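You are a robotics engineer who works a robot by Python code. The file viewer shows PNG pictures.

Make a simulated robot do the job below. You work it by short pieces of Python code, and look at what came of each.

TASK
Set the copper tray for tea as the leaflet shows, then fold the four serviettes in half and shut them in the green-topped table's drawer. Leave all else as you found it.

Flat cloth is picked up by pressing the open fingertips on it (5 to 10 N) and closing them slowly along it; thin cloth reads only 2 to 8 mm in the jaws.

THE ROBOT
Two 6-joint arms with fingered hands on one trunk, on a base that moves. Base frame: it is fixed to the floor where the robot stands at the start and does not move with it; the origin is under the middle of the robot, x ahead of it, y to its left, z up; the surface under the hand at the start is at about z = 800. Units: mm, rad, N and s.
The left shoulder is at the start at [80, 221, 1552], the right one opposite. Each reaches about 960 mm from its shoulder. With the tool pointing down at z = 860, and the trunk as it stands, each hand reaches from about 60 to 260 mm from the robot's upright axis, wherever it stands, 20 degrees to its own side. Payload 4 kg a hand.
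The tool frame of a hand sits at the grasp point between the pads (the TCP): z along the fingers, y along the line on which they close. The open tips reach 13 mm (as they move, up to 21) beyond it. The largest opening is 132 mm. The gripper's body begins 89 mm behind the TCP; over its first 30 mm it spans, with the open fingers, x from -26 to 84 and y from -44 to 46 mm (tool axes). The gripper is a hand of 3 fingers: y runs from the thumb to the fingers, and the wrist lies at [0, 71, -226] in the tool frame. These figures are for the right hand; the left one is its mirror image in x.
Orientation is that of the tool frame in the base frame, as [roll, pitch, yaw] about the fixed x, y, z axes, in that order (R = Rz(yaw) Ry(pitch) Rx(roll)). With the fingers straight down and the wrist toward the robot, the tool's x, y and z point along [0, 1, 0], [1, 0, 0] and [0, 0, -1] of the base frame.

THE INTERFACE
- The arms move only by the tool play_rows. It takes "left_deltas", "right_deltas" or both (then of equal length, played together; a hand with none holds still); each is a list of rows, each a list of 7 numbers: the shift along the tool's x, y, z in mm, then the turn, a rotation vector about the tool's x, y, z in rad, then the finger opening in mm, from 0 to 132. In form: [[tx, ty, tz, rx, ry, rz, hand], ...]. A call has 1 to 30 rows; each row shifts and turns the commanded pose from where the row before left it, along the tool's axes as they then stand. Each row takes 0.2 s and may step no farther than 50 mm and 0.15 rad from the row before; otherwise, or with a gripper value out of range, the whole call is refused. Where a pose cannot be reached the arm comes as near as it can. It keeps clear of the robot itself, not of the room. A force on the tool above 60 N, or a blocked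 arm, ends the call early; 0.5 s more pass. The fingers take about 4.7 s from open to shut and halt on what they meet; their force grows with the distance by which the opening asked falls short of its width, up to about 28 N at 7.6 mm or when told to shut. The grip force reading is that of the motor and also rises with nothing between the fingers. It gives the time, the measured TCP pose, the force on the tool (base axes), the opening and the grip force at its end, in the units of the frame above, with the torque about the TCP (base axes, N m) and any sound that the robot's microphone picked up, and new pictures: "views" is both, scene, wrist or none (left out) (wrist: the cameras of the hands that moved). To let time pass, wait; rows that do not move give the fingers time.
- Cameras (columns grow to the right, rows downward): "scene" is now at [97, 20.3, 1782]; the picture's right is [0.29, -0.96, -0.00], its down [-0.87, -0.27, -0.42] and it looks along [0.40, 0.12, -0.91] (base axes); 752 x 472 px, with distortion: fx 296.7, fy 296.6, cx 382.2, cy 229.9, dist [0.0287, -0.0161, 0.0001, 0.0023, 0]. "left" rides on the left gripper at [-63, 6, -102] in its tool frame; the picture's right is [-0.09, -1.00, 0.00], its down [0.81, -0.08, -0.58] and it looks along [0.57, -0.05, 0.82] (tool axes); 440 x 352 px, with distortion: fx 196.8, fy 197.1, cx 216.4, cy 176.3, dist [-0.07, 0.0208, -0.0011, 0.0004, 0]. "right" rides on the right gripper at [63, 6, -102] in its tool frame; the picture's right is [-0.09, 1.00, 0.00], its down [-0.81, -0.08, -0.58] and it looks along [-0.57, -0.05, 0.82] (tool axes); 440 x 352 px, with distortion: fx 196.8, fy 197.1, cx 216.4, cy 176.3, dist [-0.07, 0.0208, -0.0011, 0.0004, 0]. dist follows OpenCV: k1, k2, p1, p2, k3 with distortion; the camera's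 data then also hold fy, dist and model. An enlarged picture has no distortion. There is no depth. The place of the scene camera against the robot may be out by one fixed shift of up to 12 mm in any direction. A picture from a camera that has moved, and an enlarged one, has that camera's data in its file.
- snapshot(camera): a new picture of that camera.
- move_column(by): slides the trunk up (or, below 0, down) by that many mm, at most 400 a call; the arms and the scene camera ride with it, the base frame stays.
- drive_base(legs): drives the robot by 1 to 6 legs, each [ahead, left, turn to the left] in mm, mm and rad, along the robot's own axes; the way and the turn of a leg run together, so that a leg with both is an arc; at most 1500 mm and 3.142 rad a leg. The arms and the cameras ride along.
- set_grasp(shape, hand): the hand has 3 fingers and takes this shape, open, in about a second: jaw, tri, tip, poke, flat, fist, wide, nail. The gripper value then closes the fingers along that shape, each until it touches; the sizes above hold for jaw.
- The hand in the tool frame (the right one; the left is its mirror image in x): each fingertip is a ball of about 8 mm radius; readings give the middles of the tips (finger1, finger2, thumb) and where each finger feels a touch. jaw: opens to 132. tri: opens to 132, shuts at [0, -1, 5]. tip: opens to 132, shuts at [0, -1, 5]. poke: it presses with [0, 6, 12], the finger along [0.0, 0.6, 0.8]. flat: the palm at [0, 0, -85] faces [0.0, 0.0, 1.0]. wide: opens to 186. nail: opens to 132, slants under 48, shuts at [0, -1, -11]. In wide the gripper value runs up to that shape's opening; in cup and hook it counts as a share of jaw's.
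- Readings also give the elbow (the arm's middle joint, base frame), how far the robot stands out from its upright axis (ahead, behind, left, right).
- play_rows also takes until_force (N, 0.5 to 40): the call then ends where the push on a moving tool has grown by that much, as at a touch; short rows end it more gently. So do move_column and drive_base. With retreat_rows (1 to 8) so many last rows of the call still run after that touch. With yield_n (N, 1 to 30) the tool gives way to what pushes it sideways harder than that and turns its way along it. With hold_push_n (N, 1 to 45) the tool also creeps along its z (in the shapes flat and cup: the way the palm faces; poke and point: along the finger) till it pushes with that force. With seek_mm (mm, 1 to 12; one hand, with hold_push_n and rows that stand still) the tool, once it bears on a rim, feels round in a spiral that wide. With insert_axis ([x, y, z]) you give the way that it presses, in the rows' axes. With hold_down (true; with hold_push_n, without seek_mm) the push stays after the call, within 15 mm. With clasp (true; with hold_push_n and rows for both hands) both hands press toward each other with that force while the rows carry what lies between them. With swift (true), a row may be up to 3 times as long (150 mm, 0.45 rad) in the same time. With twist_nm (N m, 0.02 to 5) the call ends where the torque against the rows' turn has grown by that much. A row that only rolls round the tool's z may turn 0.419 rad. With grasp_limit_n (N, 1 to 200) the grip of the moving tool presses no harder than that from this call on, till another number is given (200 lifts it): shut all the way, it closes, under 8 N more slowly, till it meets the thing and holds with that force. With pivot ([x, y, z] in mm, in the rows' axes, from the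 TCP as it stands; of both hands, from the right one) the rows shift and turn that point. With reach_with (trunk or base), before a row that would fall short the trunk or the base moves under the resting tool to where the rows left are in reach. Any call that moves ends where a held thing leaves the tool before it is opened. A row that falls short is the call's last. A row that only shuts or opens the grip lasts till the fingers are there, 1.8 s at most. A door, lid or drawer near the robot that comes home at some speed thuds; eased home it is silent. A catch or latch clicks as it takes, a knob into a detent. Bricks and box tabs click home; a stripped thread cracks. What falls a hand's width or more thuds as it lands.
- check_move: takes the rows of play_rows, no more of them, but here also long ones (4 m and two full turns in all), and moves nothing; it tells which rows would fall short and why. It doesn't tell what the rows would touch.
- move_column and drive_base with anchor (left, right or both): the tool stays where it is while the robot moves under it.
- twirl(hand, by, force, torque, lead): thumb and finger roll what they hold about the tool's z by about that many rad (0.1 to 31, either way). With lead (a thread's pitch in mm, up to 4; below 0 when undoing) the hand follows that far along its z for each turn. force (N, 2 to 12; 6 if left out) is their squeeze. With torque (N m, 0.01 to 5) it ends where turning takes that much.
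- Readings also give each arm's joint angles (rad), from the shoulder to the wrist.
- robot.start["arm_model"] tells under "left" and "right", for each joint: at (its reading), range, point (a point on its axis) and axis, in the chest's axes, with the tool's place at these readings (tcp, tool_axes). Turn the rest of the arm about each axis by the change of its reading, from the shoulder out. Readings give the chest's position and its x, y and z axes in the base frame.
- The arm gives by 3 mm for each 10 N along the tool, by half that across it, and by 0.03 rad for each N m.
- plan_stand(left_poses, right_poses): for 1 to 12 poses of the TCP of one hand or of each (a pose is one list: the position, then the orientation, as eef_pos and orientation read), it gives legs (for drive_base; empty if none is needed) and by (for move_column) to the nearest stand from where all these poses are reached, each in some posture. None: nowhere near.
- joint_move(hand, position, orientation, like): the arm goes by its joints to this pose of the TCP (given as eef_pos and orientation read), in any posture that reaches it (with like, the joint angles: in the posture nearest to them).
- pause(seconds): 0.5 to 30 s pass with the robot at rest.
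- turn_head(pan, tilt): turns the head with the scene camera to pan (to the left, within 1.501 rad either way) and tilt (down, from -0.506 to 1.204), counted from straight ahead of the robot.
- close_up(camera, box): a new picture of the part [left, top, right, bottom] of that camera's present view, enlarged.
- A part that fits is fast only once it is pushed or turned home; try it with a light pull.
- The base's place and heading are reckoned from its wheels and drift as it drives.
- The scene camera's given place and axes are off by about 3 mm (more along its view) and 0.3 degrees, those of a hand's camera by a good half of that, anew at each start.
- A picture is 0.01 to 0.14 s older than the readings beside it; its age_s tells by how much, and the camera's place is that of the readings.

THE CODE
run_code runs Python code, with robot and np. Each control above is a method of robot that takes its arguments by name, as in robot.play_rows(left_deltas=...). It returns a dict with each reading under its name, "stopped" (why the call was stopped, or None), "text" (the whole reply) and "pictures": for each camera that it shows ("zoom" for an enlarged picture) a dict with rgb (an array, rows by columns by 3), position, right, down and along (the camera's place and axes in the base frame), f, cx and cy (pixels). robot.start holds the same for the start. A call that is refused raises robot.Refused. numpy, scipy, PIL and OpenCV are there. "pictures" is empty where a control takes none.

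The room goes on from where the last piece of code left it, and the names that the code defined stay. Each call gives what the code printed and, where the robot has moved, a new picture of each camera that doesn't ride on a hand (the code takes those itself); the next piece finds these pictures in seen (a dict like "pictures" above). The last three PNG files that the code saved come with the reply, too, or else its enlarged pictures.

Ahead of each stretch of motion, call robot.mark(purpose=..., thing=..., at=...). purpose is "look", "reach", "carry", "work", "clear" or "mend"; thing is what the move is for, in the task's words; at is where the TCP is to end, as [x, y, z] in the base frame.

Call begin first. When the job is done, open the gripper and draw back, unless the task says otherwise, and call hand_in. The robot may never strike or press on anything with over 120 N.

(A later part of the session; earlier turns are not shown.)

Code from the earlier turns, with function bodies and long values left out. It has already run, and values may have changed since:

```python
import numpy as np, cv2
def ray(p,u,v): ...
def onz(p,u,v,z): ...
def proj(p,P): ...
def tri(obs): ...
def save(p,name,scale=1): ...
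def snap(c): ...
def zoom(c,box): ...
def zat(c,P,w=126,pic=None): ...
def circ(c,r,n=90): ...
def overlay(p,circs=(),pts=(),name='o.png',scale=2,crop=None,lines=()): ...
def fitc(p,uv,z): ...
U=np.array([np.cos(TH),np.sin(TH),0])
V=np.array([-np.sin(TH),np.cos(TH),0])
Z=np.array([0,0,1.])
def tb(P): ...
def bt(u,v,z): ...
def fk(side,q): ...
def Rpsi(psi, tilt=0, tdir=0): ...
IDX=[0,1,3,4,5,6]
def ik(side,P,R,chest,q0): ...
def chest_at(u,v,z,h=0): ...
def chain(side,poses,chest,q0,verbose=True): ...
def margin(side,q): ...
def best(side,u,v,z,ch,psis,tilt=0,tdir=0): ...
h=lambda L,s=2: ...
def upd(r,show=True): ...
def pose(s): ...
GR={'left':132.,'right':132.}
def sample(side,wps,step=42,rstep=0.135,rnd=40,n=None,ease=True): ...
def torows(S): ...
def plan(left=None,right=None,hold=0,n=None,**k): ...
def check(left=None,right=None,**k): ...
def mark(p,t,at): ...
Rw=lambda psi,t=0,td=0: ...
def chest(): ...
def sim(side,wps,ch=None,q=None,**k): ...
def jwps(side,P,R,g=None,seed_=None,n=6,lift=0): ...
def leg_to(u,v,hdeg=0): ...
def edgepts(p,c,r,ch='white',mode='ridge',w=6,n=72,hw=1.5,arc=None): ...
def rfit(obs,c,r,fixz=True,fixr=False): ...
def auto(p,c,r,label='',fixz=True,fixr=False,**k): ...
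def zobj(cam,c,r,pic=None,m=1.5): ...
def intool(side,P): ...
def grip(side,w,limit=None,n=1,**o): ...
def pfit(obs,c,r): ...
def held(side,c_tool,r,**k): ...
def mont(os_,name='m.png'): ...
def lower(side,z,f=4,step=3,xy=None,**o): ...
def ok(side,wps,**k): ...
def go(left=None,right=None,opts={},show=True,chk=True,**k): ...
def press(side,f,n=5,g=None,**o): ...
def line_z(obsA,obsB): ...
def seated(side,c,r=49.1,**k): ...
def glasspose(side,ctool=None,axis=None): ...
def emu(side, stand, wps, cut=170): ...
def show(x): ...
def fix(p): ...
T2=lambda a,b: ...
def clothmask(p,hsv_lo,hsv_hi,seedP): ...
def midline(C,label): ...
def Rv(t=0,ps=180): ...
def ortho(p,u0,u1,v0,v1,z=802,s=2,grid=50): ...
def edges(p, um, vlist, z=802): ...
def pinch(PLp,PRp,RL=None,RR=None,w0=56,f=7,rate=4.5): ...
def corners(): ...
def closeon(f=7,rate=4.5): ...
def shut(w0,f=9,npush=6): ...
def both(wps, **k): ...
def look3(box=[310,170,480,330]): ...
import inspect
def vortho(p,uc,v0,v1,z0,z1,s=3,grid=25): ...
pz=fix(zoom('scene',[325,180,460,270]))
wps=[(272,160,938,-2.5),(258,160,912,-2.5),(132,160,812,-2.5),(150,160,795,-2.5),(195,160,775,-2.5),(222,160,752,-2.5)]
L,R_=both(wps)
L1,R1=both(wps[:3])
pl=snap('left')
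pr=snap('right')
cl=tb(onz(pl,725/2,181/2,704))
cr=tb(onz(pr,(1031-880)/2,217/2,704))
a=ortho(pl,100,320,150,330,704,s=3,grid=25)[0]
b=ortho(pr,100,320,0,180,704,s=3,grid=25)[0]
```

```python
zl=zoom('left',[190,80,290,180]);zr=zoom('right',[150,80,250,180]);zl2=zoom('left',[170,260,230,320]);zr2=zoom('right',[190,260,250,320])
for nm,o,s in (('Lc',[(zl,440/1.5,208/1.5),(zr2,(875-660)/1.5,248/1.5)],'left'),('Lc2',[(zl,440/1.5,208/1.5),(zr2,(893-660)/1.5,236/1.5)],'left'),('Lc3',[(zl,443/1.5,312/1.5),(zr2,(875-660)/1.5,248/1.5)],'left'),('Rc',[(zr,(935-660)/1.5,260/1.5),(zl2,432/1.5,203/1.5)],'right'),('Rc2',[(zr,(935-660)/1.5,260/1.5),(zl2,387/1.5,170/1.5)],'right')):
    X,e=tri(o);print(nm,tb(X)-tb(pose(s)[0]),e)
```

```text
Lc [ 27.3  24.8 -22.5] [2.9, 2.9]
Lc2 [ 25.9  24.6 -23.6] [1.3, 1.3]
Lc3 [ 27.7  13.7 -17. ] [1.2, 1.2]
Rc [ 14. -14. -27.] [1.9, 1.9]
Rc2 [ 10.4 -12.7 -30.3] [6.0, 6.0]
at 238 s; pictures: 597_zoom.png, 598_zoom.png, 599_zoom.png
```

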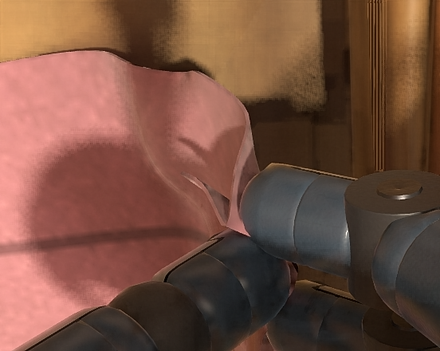

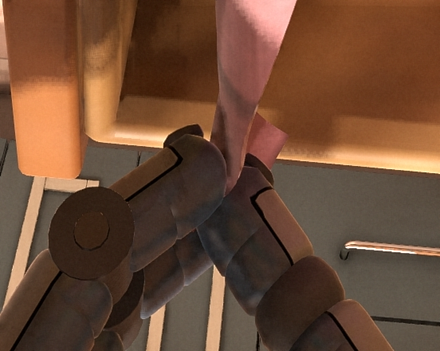

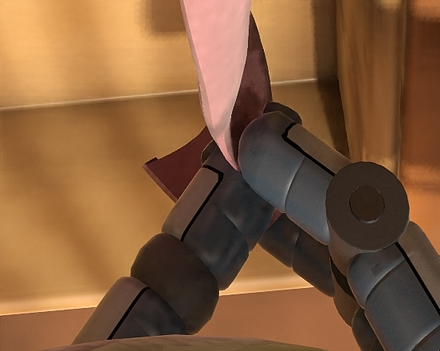

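```python
T=Rv(-2.5)
Lw=[(bt(168,255,806),T),(bt(212,258,785),T),(bt(238,260,755),T),(bt(243,260,733),T),(bt(238,260,721),T)]
Rw=[(bt(172,68,806),T),(bt(220,70,785),T),(bt(250,71,757),T),(bt(257,71,737),T),(bt(250,71,721),T)]
mark('mend','pink serviette',bt(244,165,721))
r=go(Lw,Rw,step=14,rnd=14)
pl=snap('left');pr=snap('right')
look3([320,200,460,310])
a=ortho(pl,100,320,150,330,706,s=3,grid=25)[0];b=ortho(pr,100,320,0,180,706,s=3,grid=25)[0]
save(np.hstack([a,b]),'o.png',1)
```

```text
t 241.3 stopped: None
  left [238.4 258.7 720.9] psi 179.9 tilt 2.4 w 0.0 gf 28.1 F [-0.7, 0.5, 0.7]
  right [250.2  71.3 720.9] psi -179.8 tilt 2.6 w 0.0 gf 27.6 F [0.5, 0.2, 1.0]
at 241 s; pictures: scene, m.png, z.png, o.png
```

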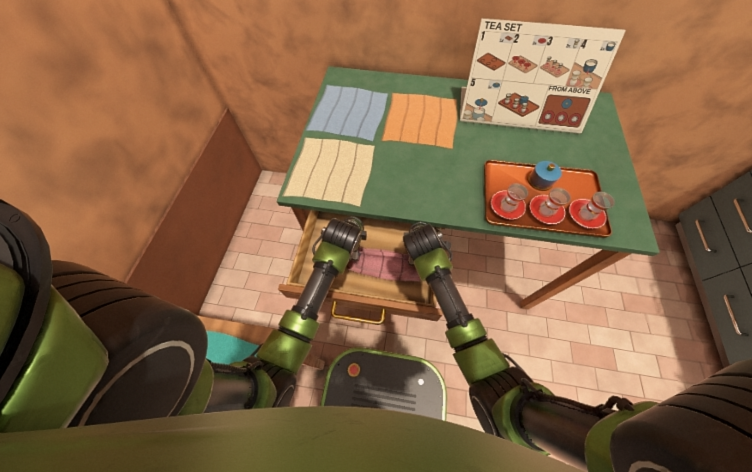

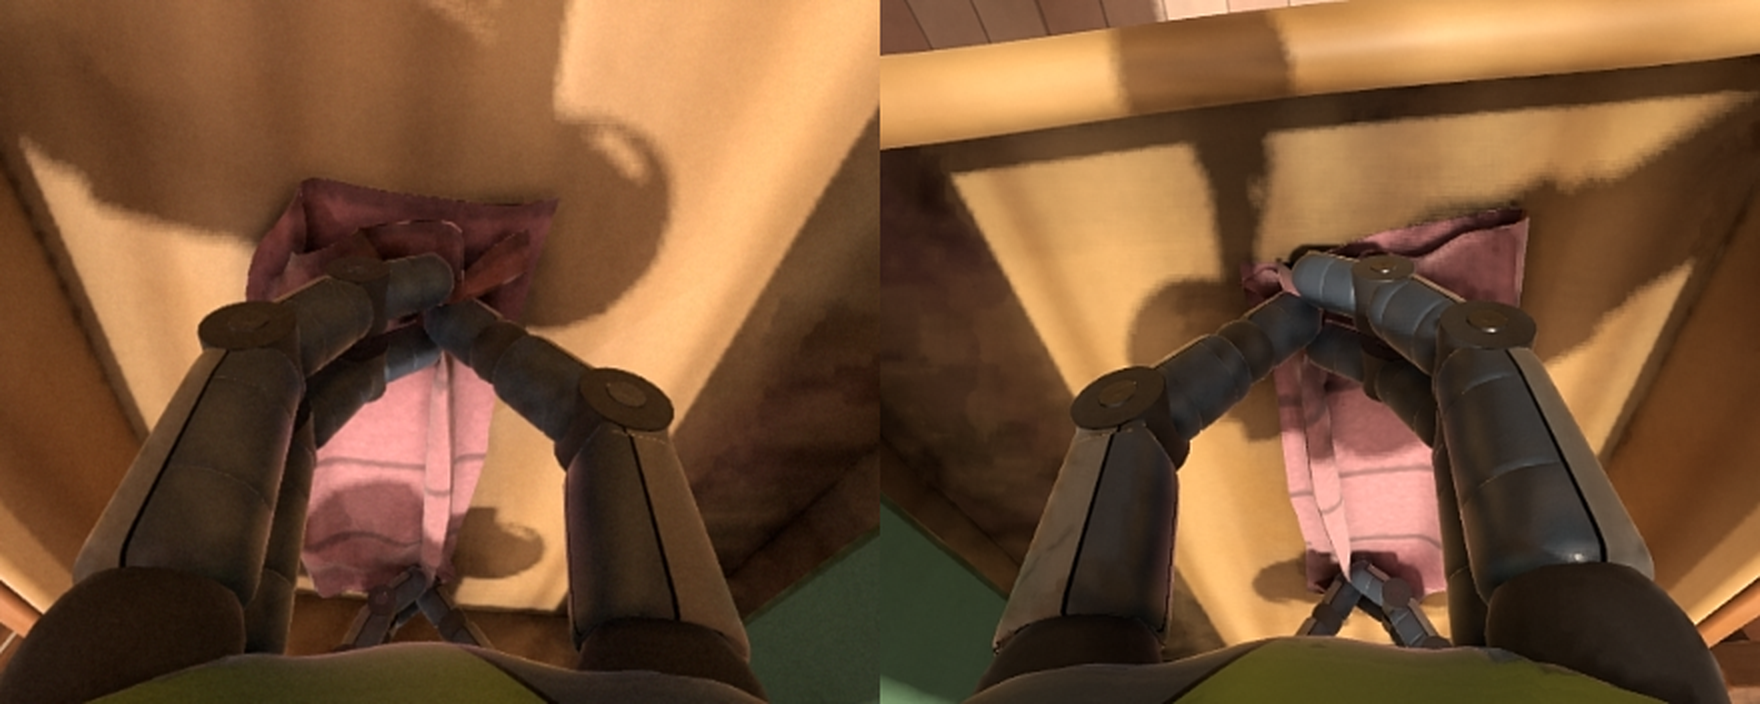

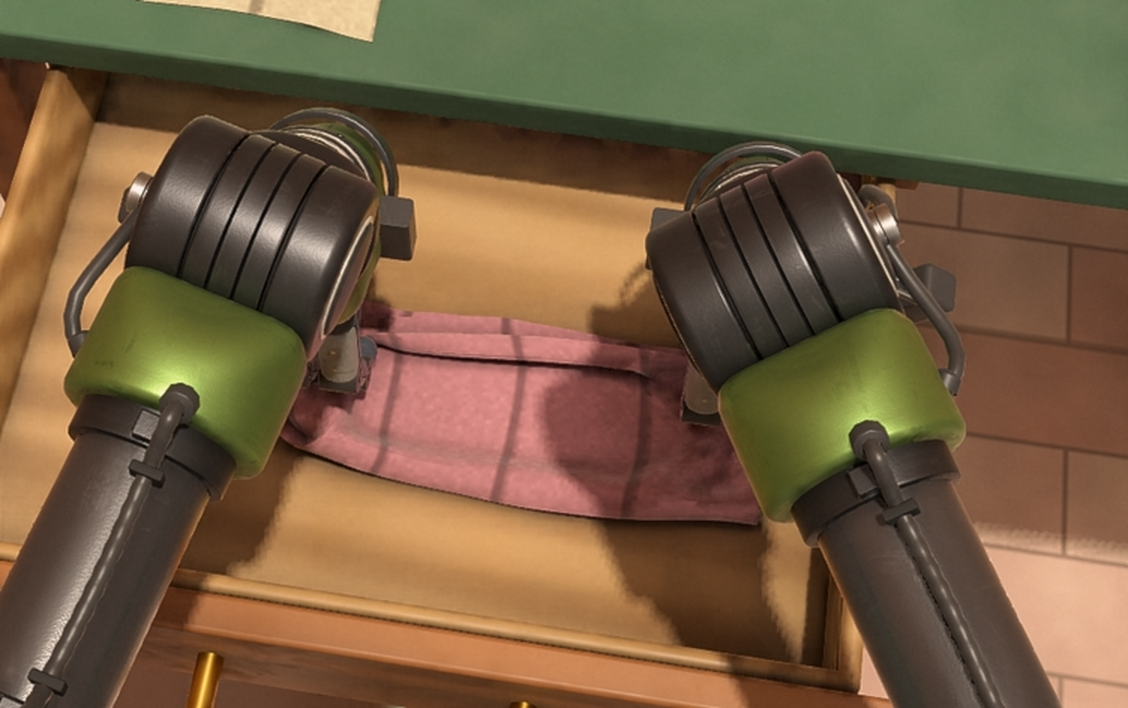

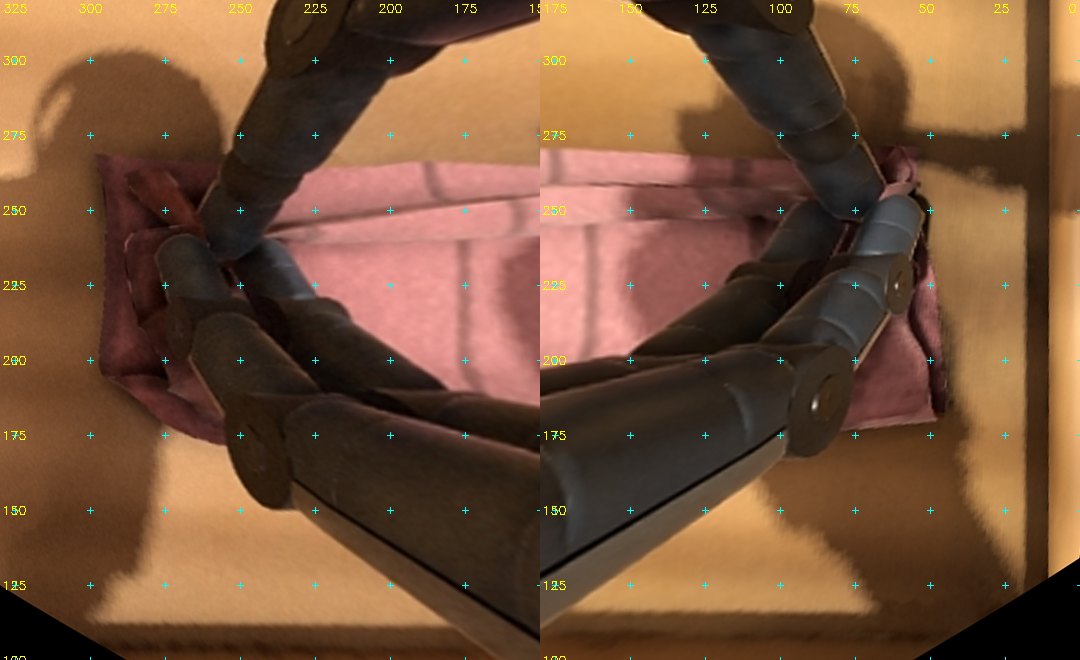

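```python
pz=fix(zoom('scene',[340,232,430,298]))
save(ortho(pz,110,320,10,330,706,s=3,grid=25)[0],'z.png',1)
save(np.hstack([zoom('left',[110,75,290,175])['rgb'],zoom('right',[160,85,340,185])['rgb']]),'m.png',2)
save(np.hstack([zoom('left',[140,220,260,316])['rgb'],zoom('right',[180,220,300,316])['rgb']]),'o.png',2)
```

```text
at 241 s; pictures: z.png, m.png, o.png
```

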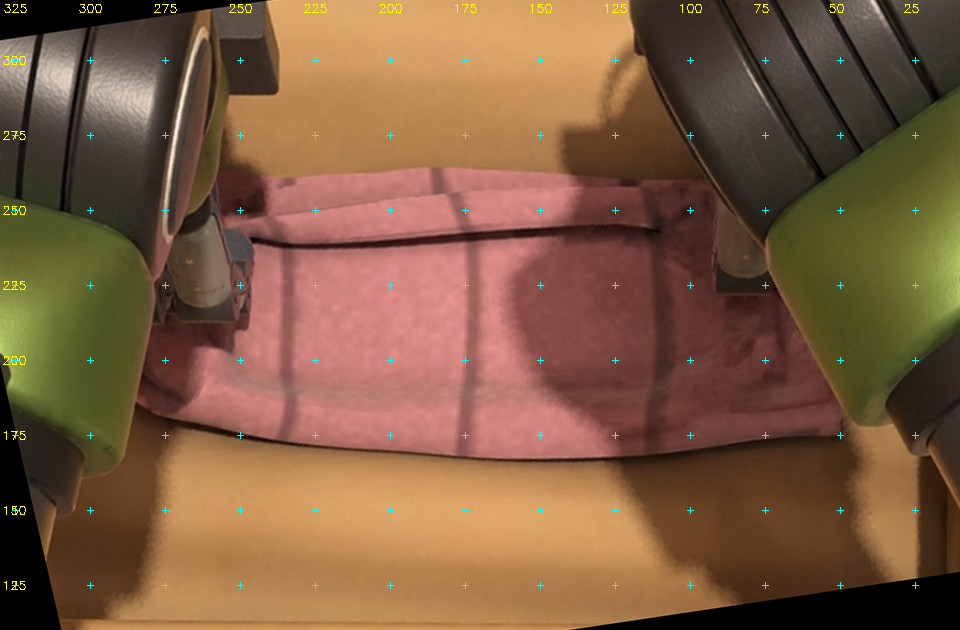

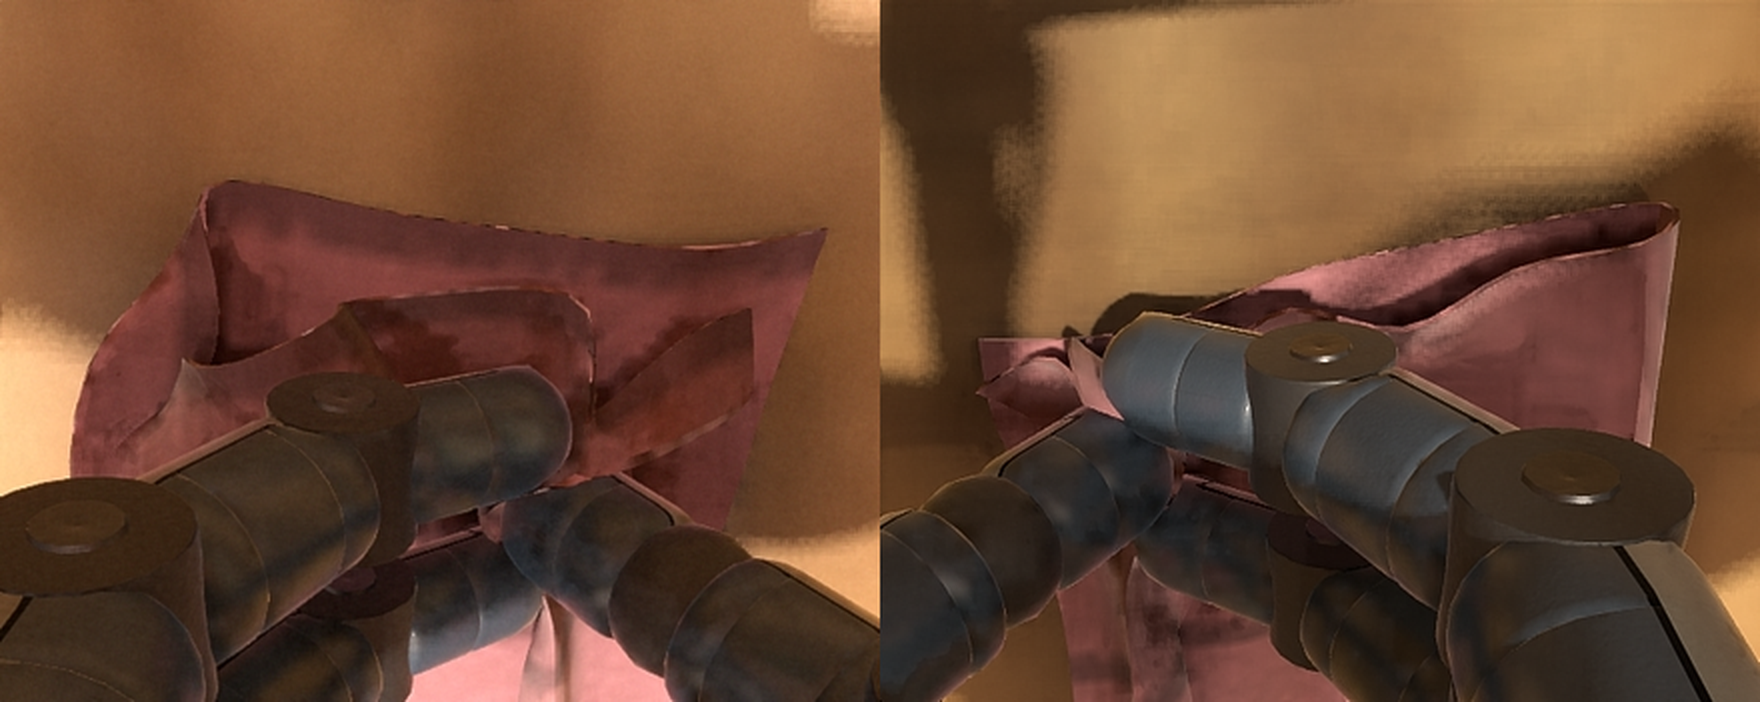

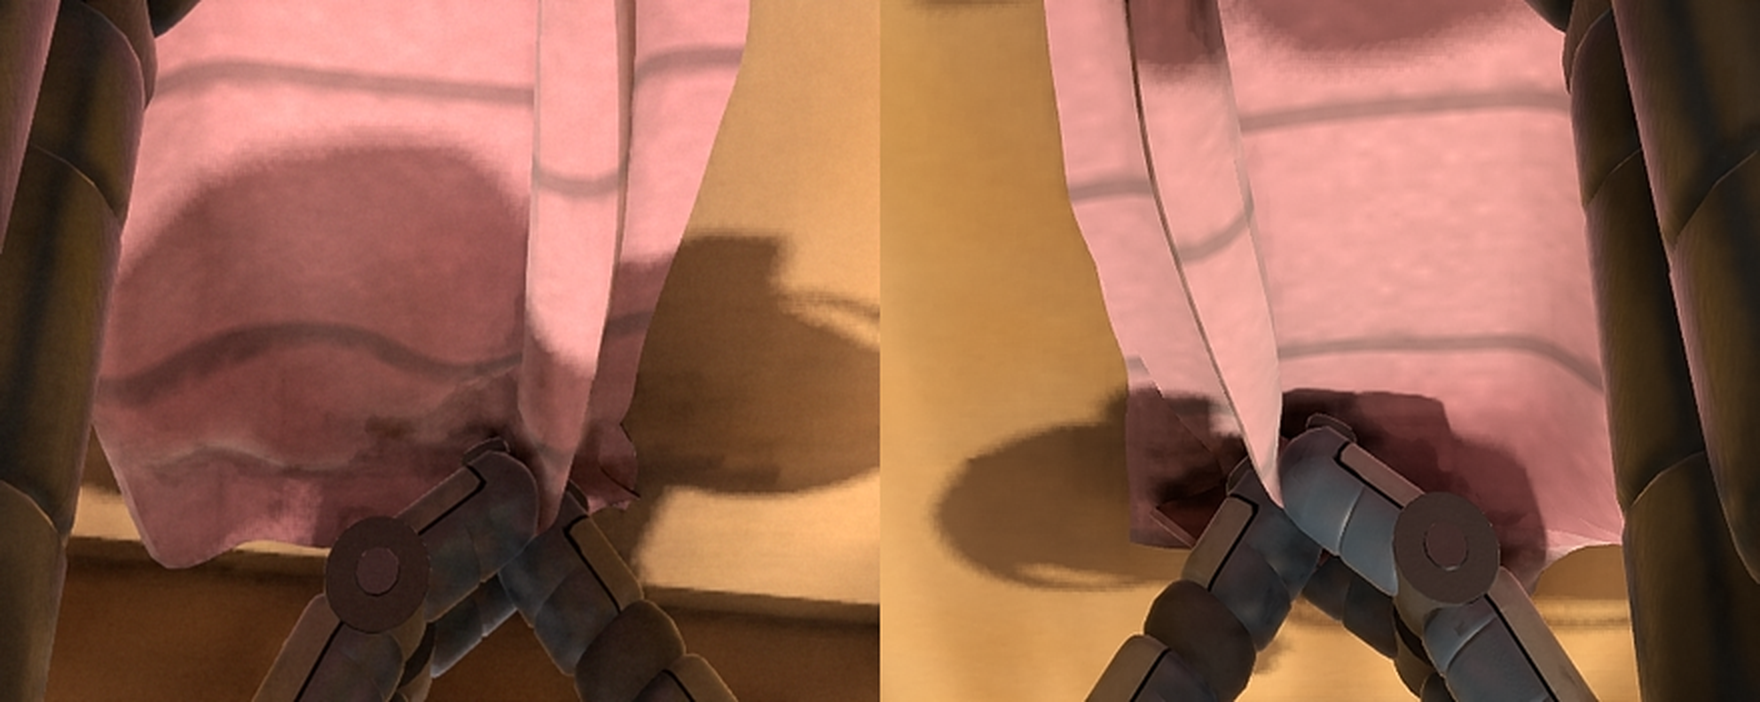

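```python
Lw=[(bt(226,258,775),T),(bt(172,257,815),T),(bt(128,257,800),T),(bt(120,257,786),T)]
Rw=[(bt(232,71,775),T),(bt(176,71,815),T),(bt(130,71,800),T),(bt(122,71,786),T)]
mark('mend','pink serviette',bt(121,164,786))
r=go(Lw,Rw,step=16,rnd=16)
pl=snap('left');pr=snap('right')
look3([320,200,460,310])
a=ortho(pl,100,320,150,330,704,s=3,grid=25)[0];b=ortho(pr,100,320,0,180,704,s=3,grid=25)[0]
save(np.hstack([a,b]),'o.png',1)
```

```text
t 244.5 stopped: None
  left [119.6 257.7 786.7] psi 180.0 tilt 2.6 w 0.0 gf 28.1 F [-0.1, 0.2, 0.1]
  right [121.1  71.8 786.5] psi 179.7 tilt 2.3 w 0.0 gf 27.9 F [0.1, -0.3, -0.1]
at 245 s; pictures: scene, m.png, z.png, o.png
```

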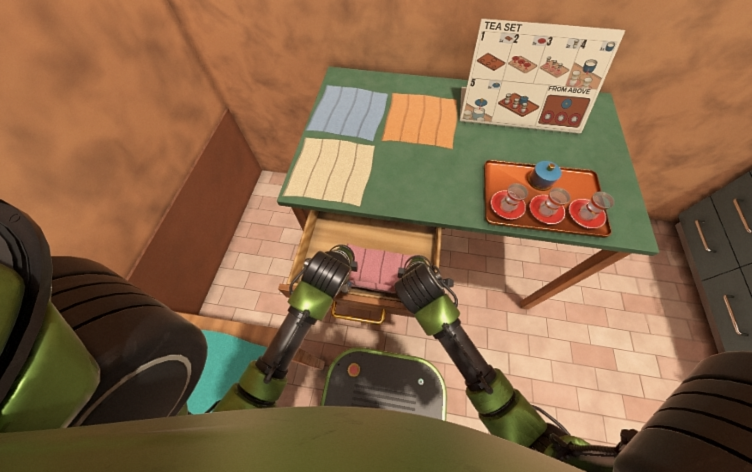

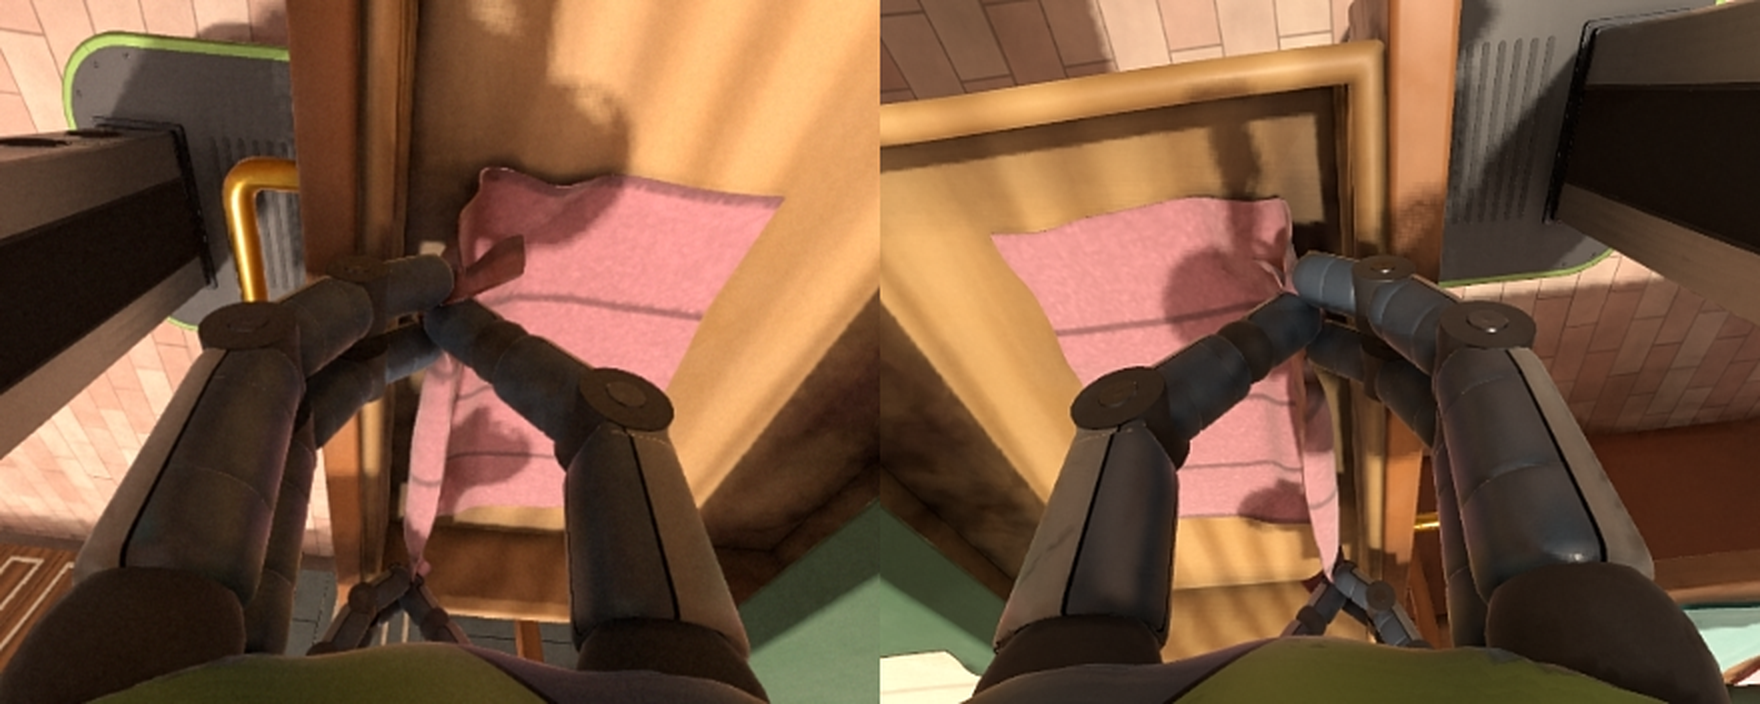

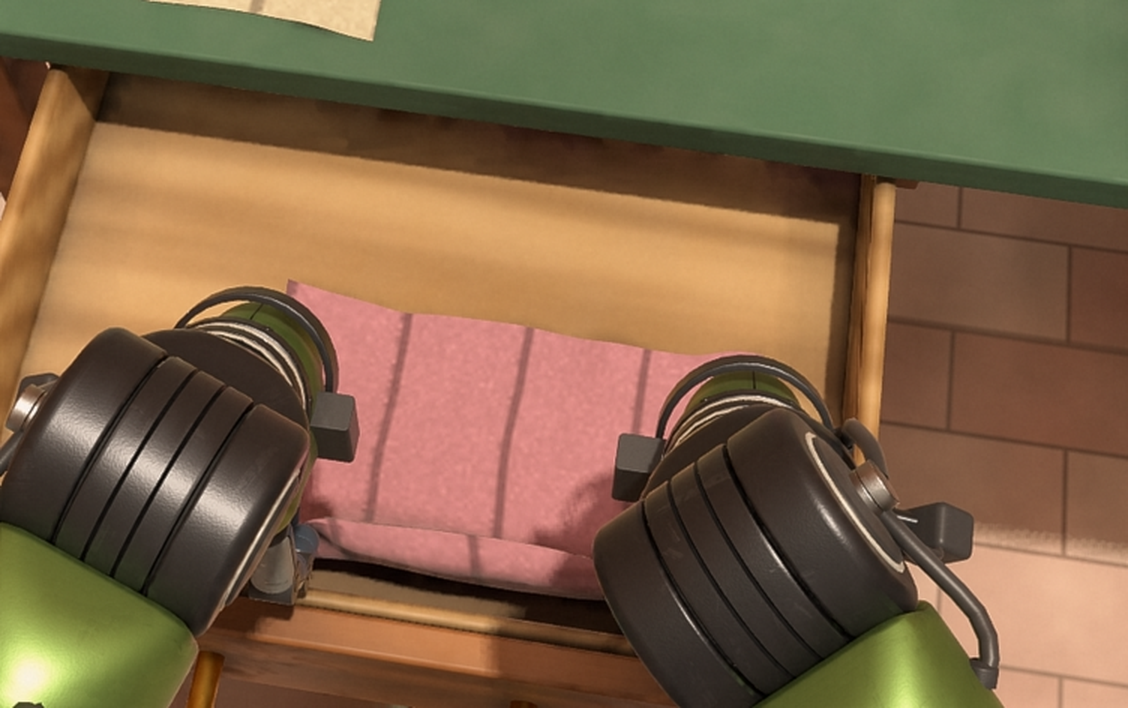

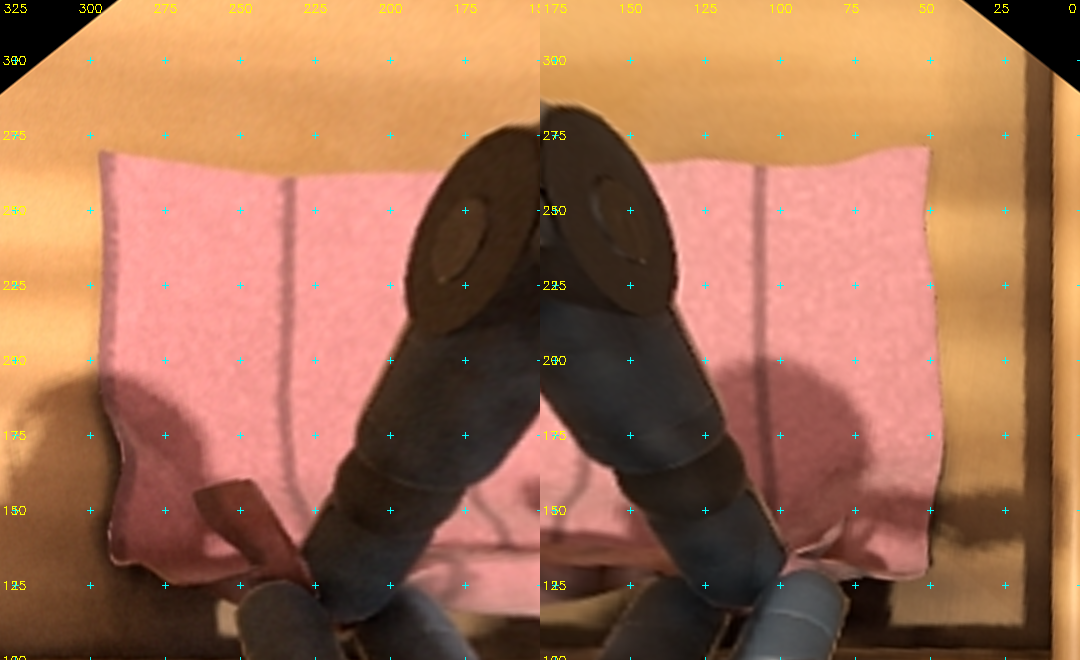

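```python
Lw=[(bt(140,258,787),T),(bt(178,259,778),T),(bt(213,260,757),T),(bt(235,261,738),T),(bt(236,261,721),T)]
Rw=[(bt(141,72,787),T),(bt(180,72,778),T),(bt(217,72,758),T),(bt(243,72,740),T),(bt(241,72,721),T)]
mark('mend','pink serviette',bt(238,166,721))
r=go(Lw,Rw,step=14,rnd=12)
def lookfold(z=706,u0=100,u1=320,vc=170):
    pl=snap('left');pr=snap('right')
    save(np.hstack([zoom('left',[90,70,330,205])['rgb'],zoom('right',[110,70,350,205])['rgb']]),'m.png',2)
    a=ortho(pl,u0,u1,vc-10,vc+160,z,s=3,grid=25)[0];b=ortho(pr,u0,u1,vc-160,vc+10,z,s=3,grid=25)[0]
    save(np.hstack([a,b]),'o.png',1)
    drawerview(z,u0,u1,vc)
def drawerview(z=706,u0=100,u1=320,vc=170,name='z.png',w=160):
    ps=fix(snap('scene'));c=np.array([proj(ps,bt(u,v,z)) for u in (u0,u1) for v in (vc-w,vc+w)]).reshape(-1,2)
    pz=fix(zoom('scene',[int(max(0,c[:,0].min())),int(max(0,c[:,1].min())),int(min(752,c[:,0].max())),int(min(472,c[:,1].max()))]))
    save(ortho(pz,u0,u1,vc-w,vc+w,z,s=3,grid=25)[0],name,1)
lookfold()
```

```text
t 247.5 stopped: None
  left [235.6 260.6 721.1] psi 180.0 tilt 2.7 w 0.0 gf 28.1 F [-1.0, -0.7, 1.5]
  right [241.2  72.7 720.4] psi -179.9 tilt 2.5 w 0.0 gf 27.9 F [0.4, 1.1, 0.6]
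at 249 s; pictures: scene, m.png, o.png, z.png
```

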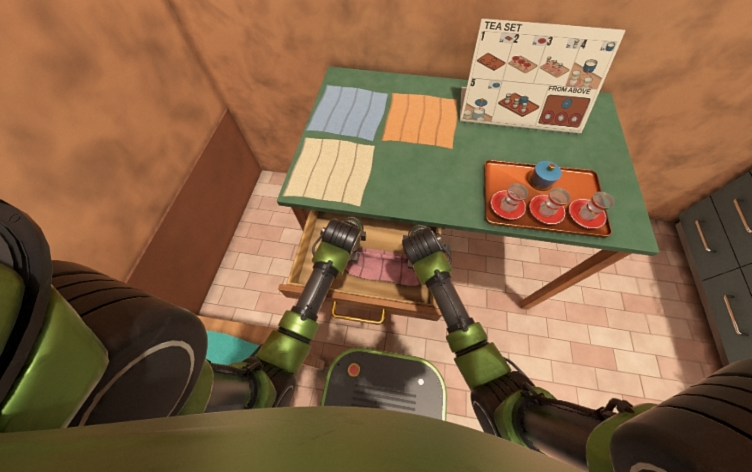

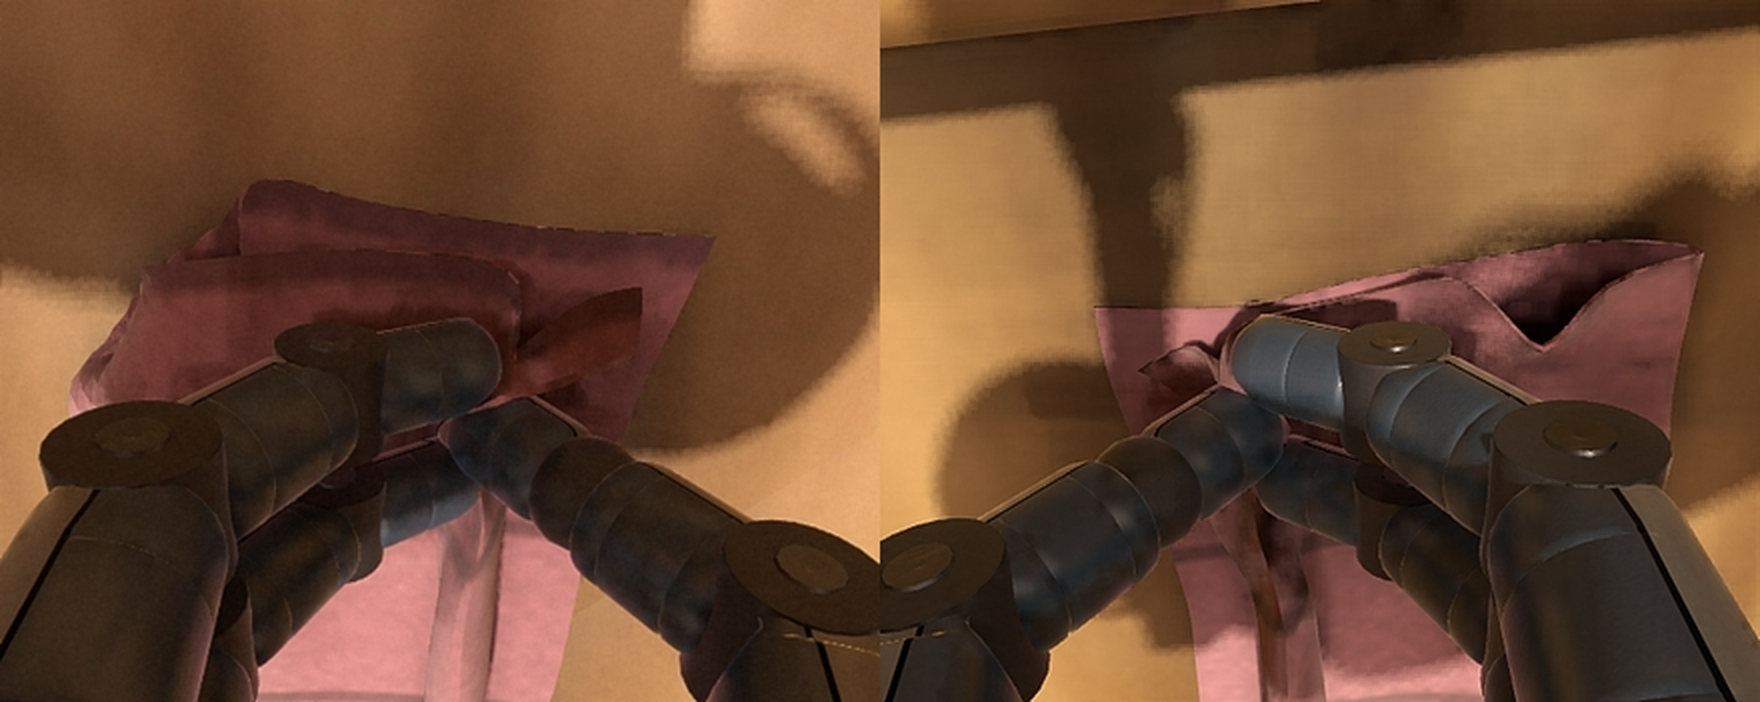

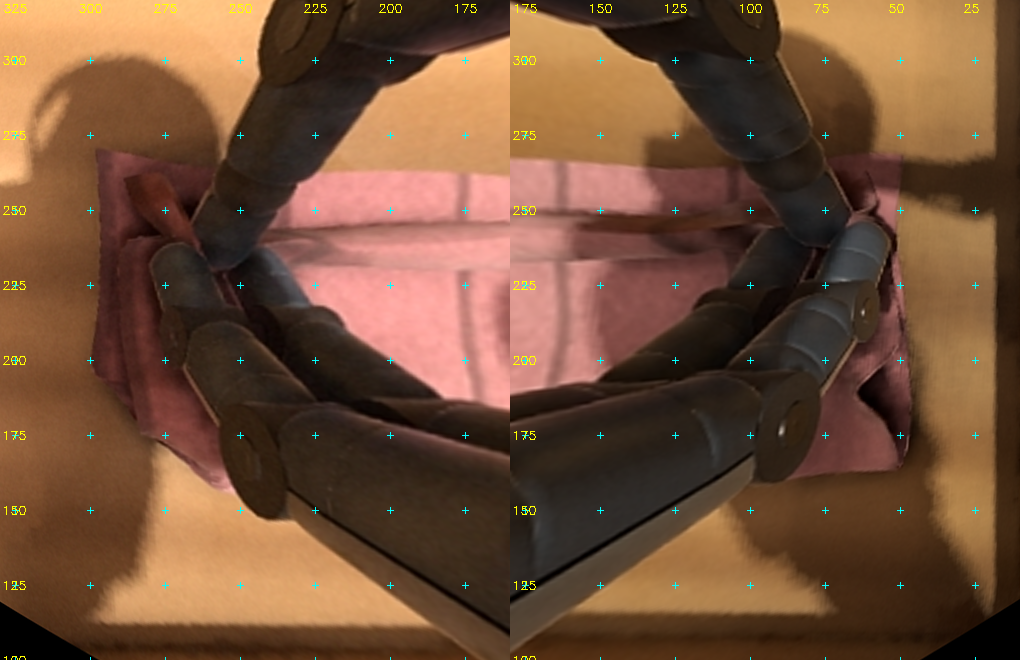

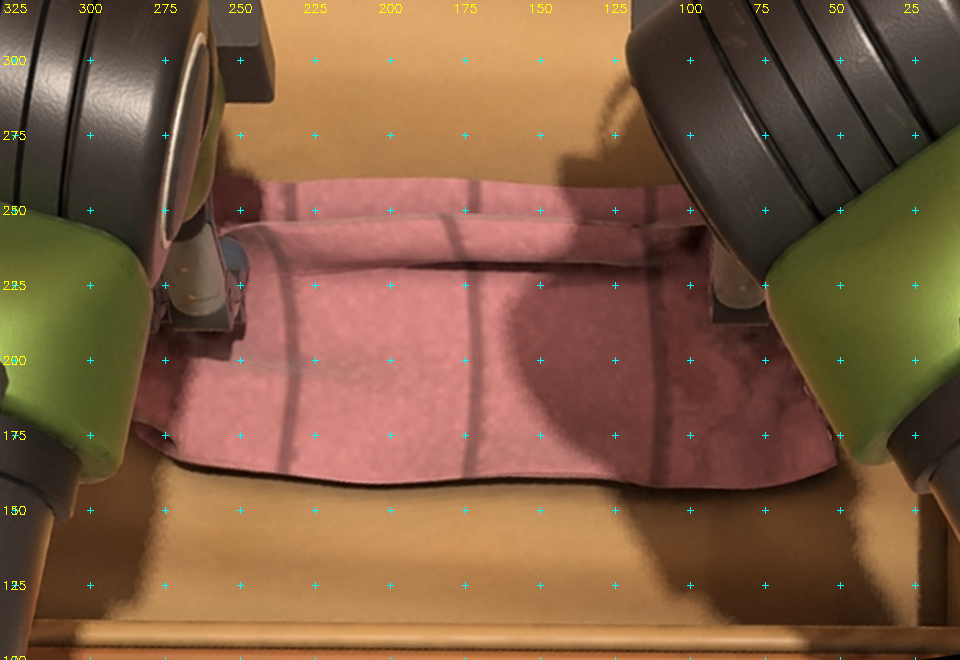

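```python
mark('clear','pink serviette',bt(238,166,800))
rows=[[0,0,0,0,0,0,30.]]
r=robot.play_rows(left_deltas=rows,right_deltas=rows);GR['left']=GR['right']=30;upd(r)
print(r['left_fingertips'],r['right_fingertips'])
lookfold()
```

```text
t 250.0 stopped: None
  left [235.4 261.  720.7] psi 180.0 tilt 2.7 w 31.3 gf 0.1 F [-0.9, 0.6, 0.1]
  right [241.1  72.1 720.4] psi -179.9 tilt 2.5 w 30.6 gf 0.0 F [0.3, -0.2, 0.3]
[[-12.3, 23.4, 4.8], [12.0, 23.3, 4.1], [0.1, -24.1, 3.8]] [[12.5, 23.6, 4.7], [-12.1, 22.5, 5.9], [0.0, -25.0, 4.1]]
at 250 s; pictures: scene, m.png, o.png, z.png
```

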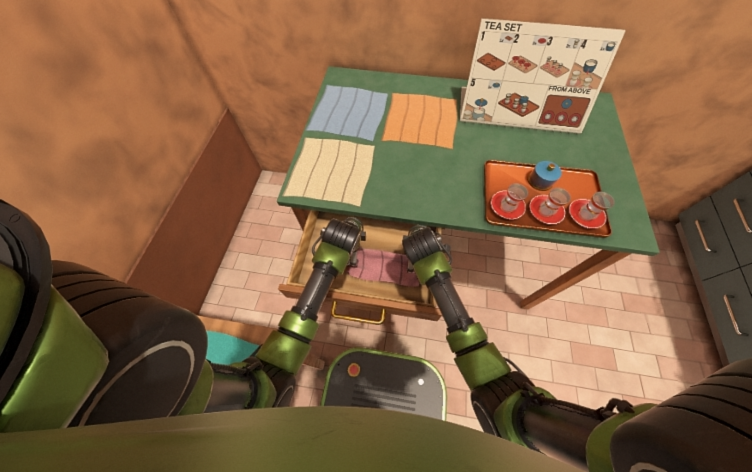

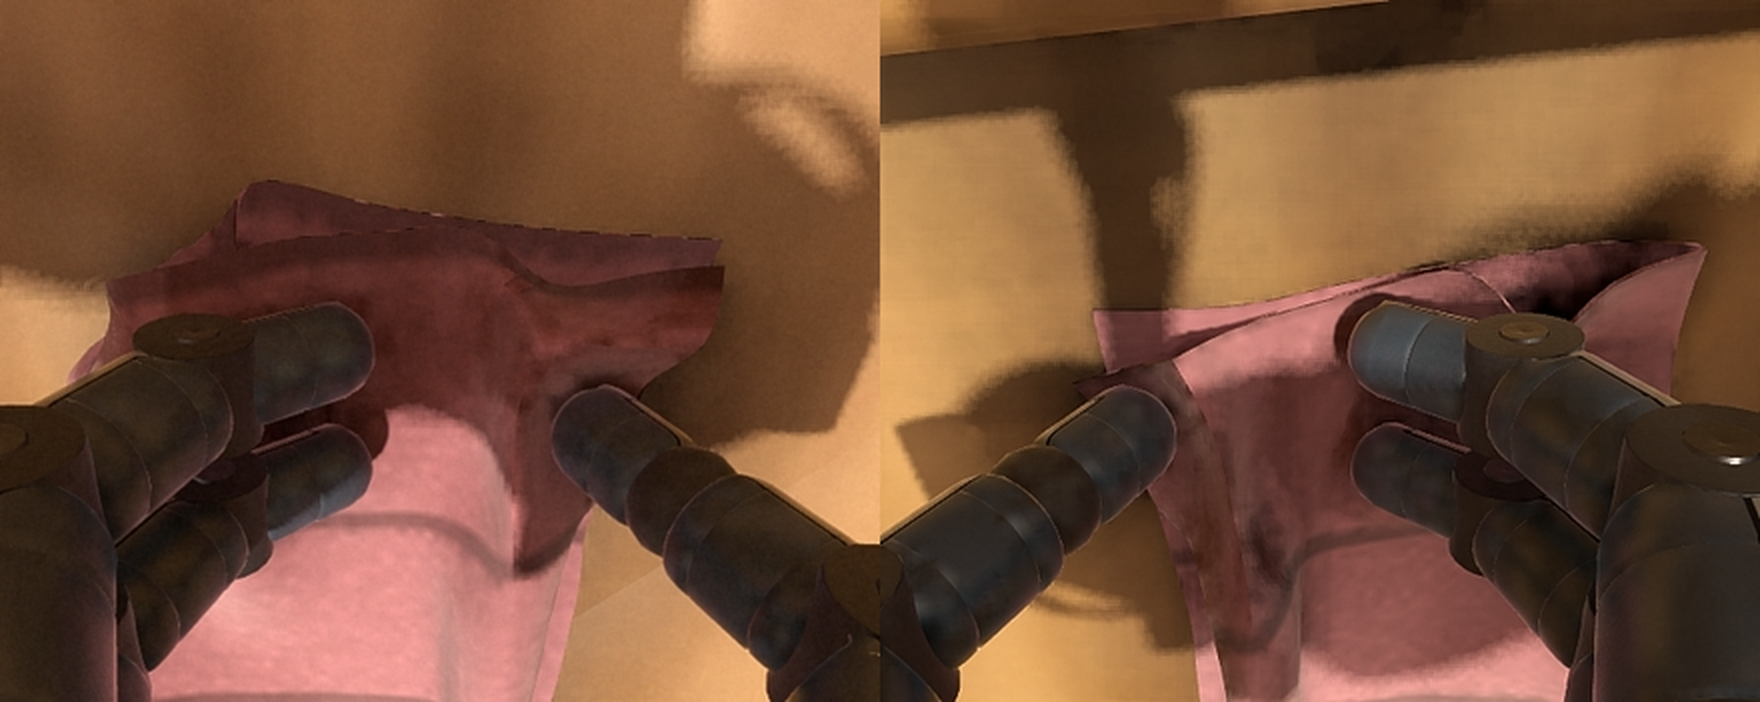

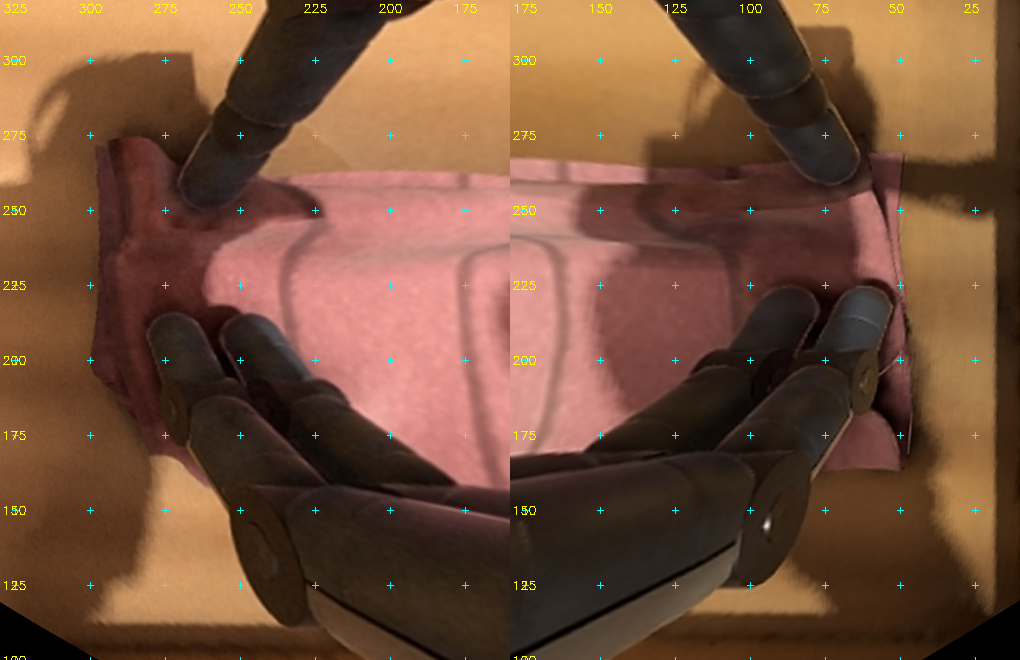

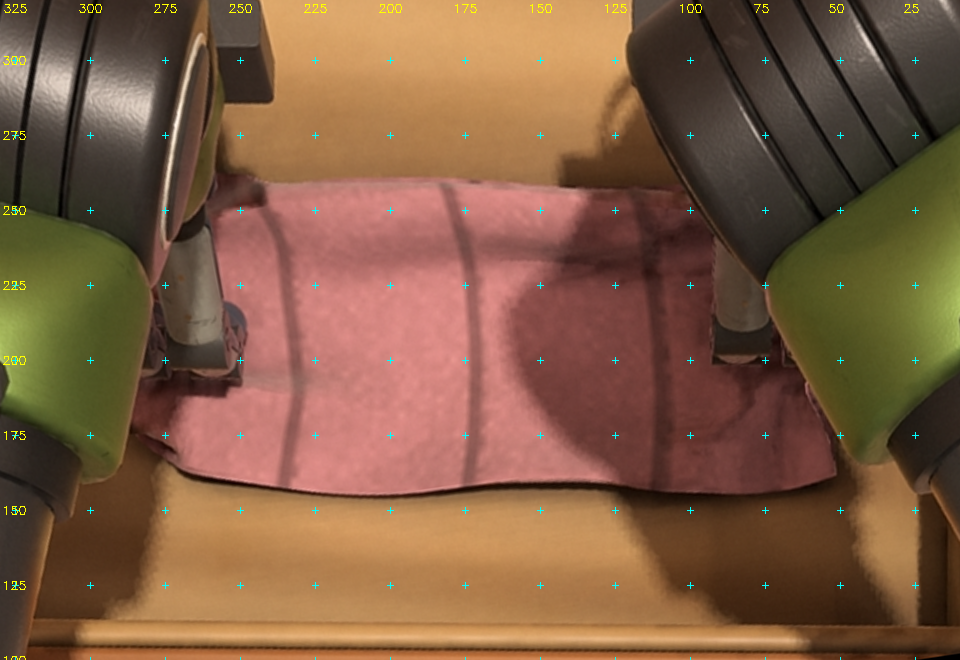

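```python
pz=fix(zoom('scene',[275,75,470,215]))
save(ortho(pz,320,940,-50,540,802,s=1.8,grid=50)[0],'z.png',1)
for psL in (-180,-170,-165,-160,-155):
    print(psL)
    Lw=[(bt(240,265,800),Rv(-2.5)),(bt(300,360,860),Rpsi((psL-180)/2,-2.5,0)),(bt(392,486,850),Rpsi(psL,-2.5,0)),(bt(392,486,813),Rpsi(psL,-2.5,0)),(bt(470,470,1050),Rpsi(psL,-2.5,0))]
    sim('left',Lw)
Rw=[(bt(240,75,800),Rv(-2.5)),(bt(300,160,860),Rv(-2.5)),(bt(392,282,850),Rv(-2.5)),(bt(392,282,813),Rv(-2.5))]
sim('right',Rw);sim('right',Rw+[(bt(470,266,1050),Rv(-2.5))])
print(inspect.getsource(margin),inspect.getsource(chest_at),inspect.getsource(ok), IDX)
print(robot.start['arm_model']['left'])
```

```text
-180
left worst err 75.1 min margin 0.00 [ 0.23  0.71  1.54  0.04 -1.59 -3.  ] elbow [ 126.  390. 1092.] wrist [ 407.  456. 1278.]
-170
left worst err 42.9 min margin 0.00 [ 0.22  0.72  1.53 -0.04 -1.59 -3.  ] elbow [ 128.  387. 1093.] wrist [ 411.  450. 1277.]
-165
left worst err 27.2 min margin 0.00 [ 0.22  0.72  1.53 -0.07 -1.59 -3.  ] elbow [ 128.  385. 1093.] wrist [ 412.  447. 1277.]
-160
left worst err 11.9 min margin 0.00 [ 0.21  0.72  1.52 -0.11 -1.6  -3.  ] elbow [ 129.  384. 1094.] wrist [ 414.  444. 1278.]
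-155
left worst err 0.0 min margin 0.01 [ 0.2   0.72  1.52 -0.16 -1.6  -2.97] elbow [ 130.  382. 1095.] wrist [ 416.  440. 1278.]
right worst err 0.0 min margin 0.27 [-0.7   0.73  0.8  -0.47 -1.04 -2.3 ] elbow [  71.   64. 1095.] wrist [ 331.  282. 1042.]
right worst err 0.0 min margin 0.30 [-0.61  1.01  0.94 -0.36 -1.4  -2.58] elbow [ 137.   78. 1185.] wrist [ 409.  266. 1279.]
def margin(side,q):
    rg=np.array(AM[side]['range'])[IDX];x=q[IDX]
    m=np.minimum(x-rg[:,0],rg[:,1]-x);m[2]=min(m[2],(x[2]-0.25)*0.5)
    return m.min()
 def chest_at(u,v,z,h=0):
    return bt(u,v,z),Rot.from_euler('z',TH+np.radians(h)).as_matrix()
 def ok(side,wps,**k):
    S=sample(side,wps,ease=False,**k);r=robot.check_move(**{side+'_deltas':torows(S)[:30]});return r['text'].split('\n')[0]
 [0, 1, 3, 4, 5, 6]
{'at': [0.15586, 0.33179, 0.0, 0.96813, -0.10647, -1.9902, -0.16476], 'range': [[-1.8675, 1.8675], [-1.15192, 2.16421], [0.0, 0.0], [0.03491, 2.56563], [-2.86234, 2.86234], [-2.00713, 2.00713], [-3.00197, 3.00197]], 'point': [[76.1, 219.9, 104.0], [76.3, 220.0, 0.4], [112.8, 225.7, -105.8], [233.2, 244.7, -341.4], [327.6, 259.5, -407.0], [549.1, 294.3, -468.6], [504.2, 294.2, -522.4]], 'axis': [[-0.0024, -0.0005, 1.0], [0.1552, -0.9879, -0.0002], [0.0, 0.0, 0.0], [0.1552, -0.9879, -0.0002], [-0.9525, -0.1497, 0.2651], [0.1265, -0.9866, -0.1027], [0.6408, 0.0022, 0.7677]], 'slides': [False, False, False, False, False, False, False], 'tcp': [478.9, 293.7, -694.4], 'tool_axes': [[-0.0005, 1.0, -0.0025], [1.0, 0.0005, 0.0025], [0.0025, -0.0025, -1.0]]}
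at 250 s; pictures: z.png
```

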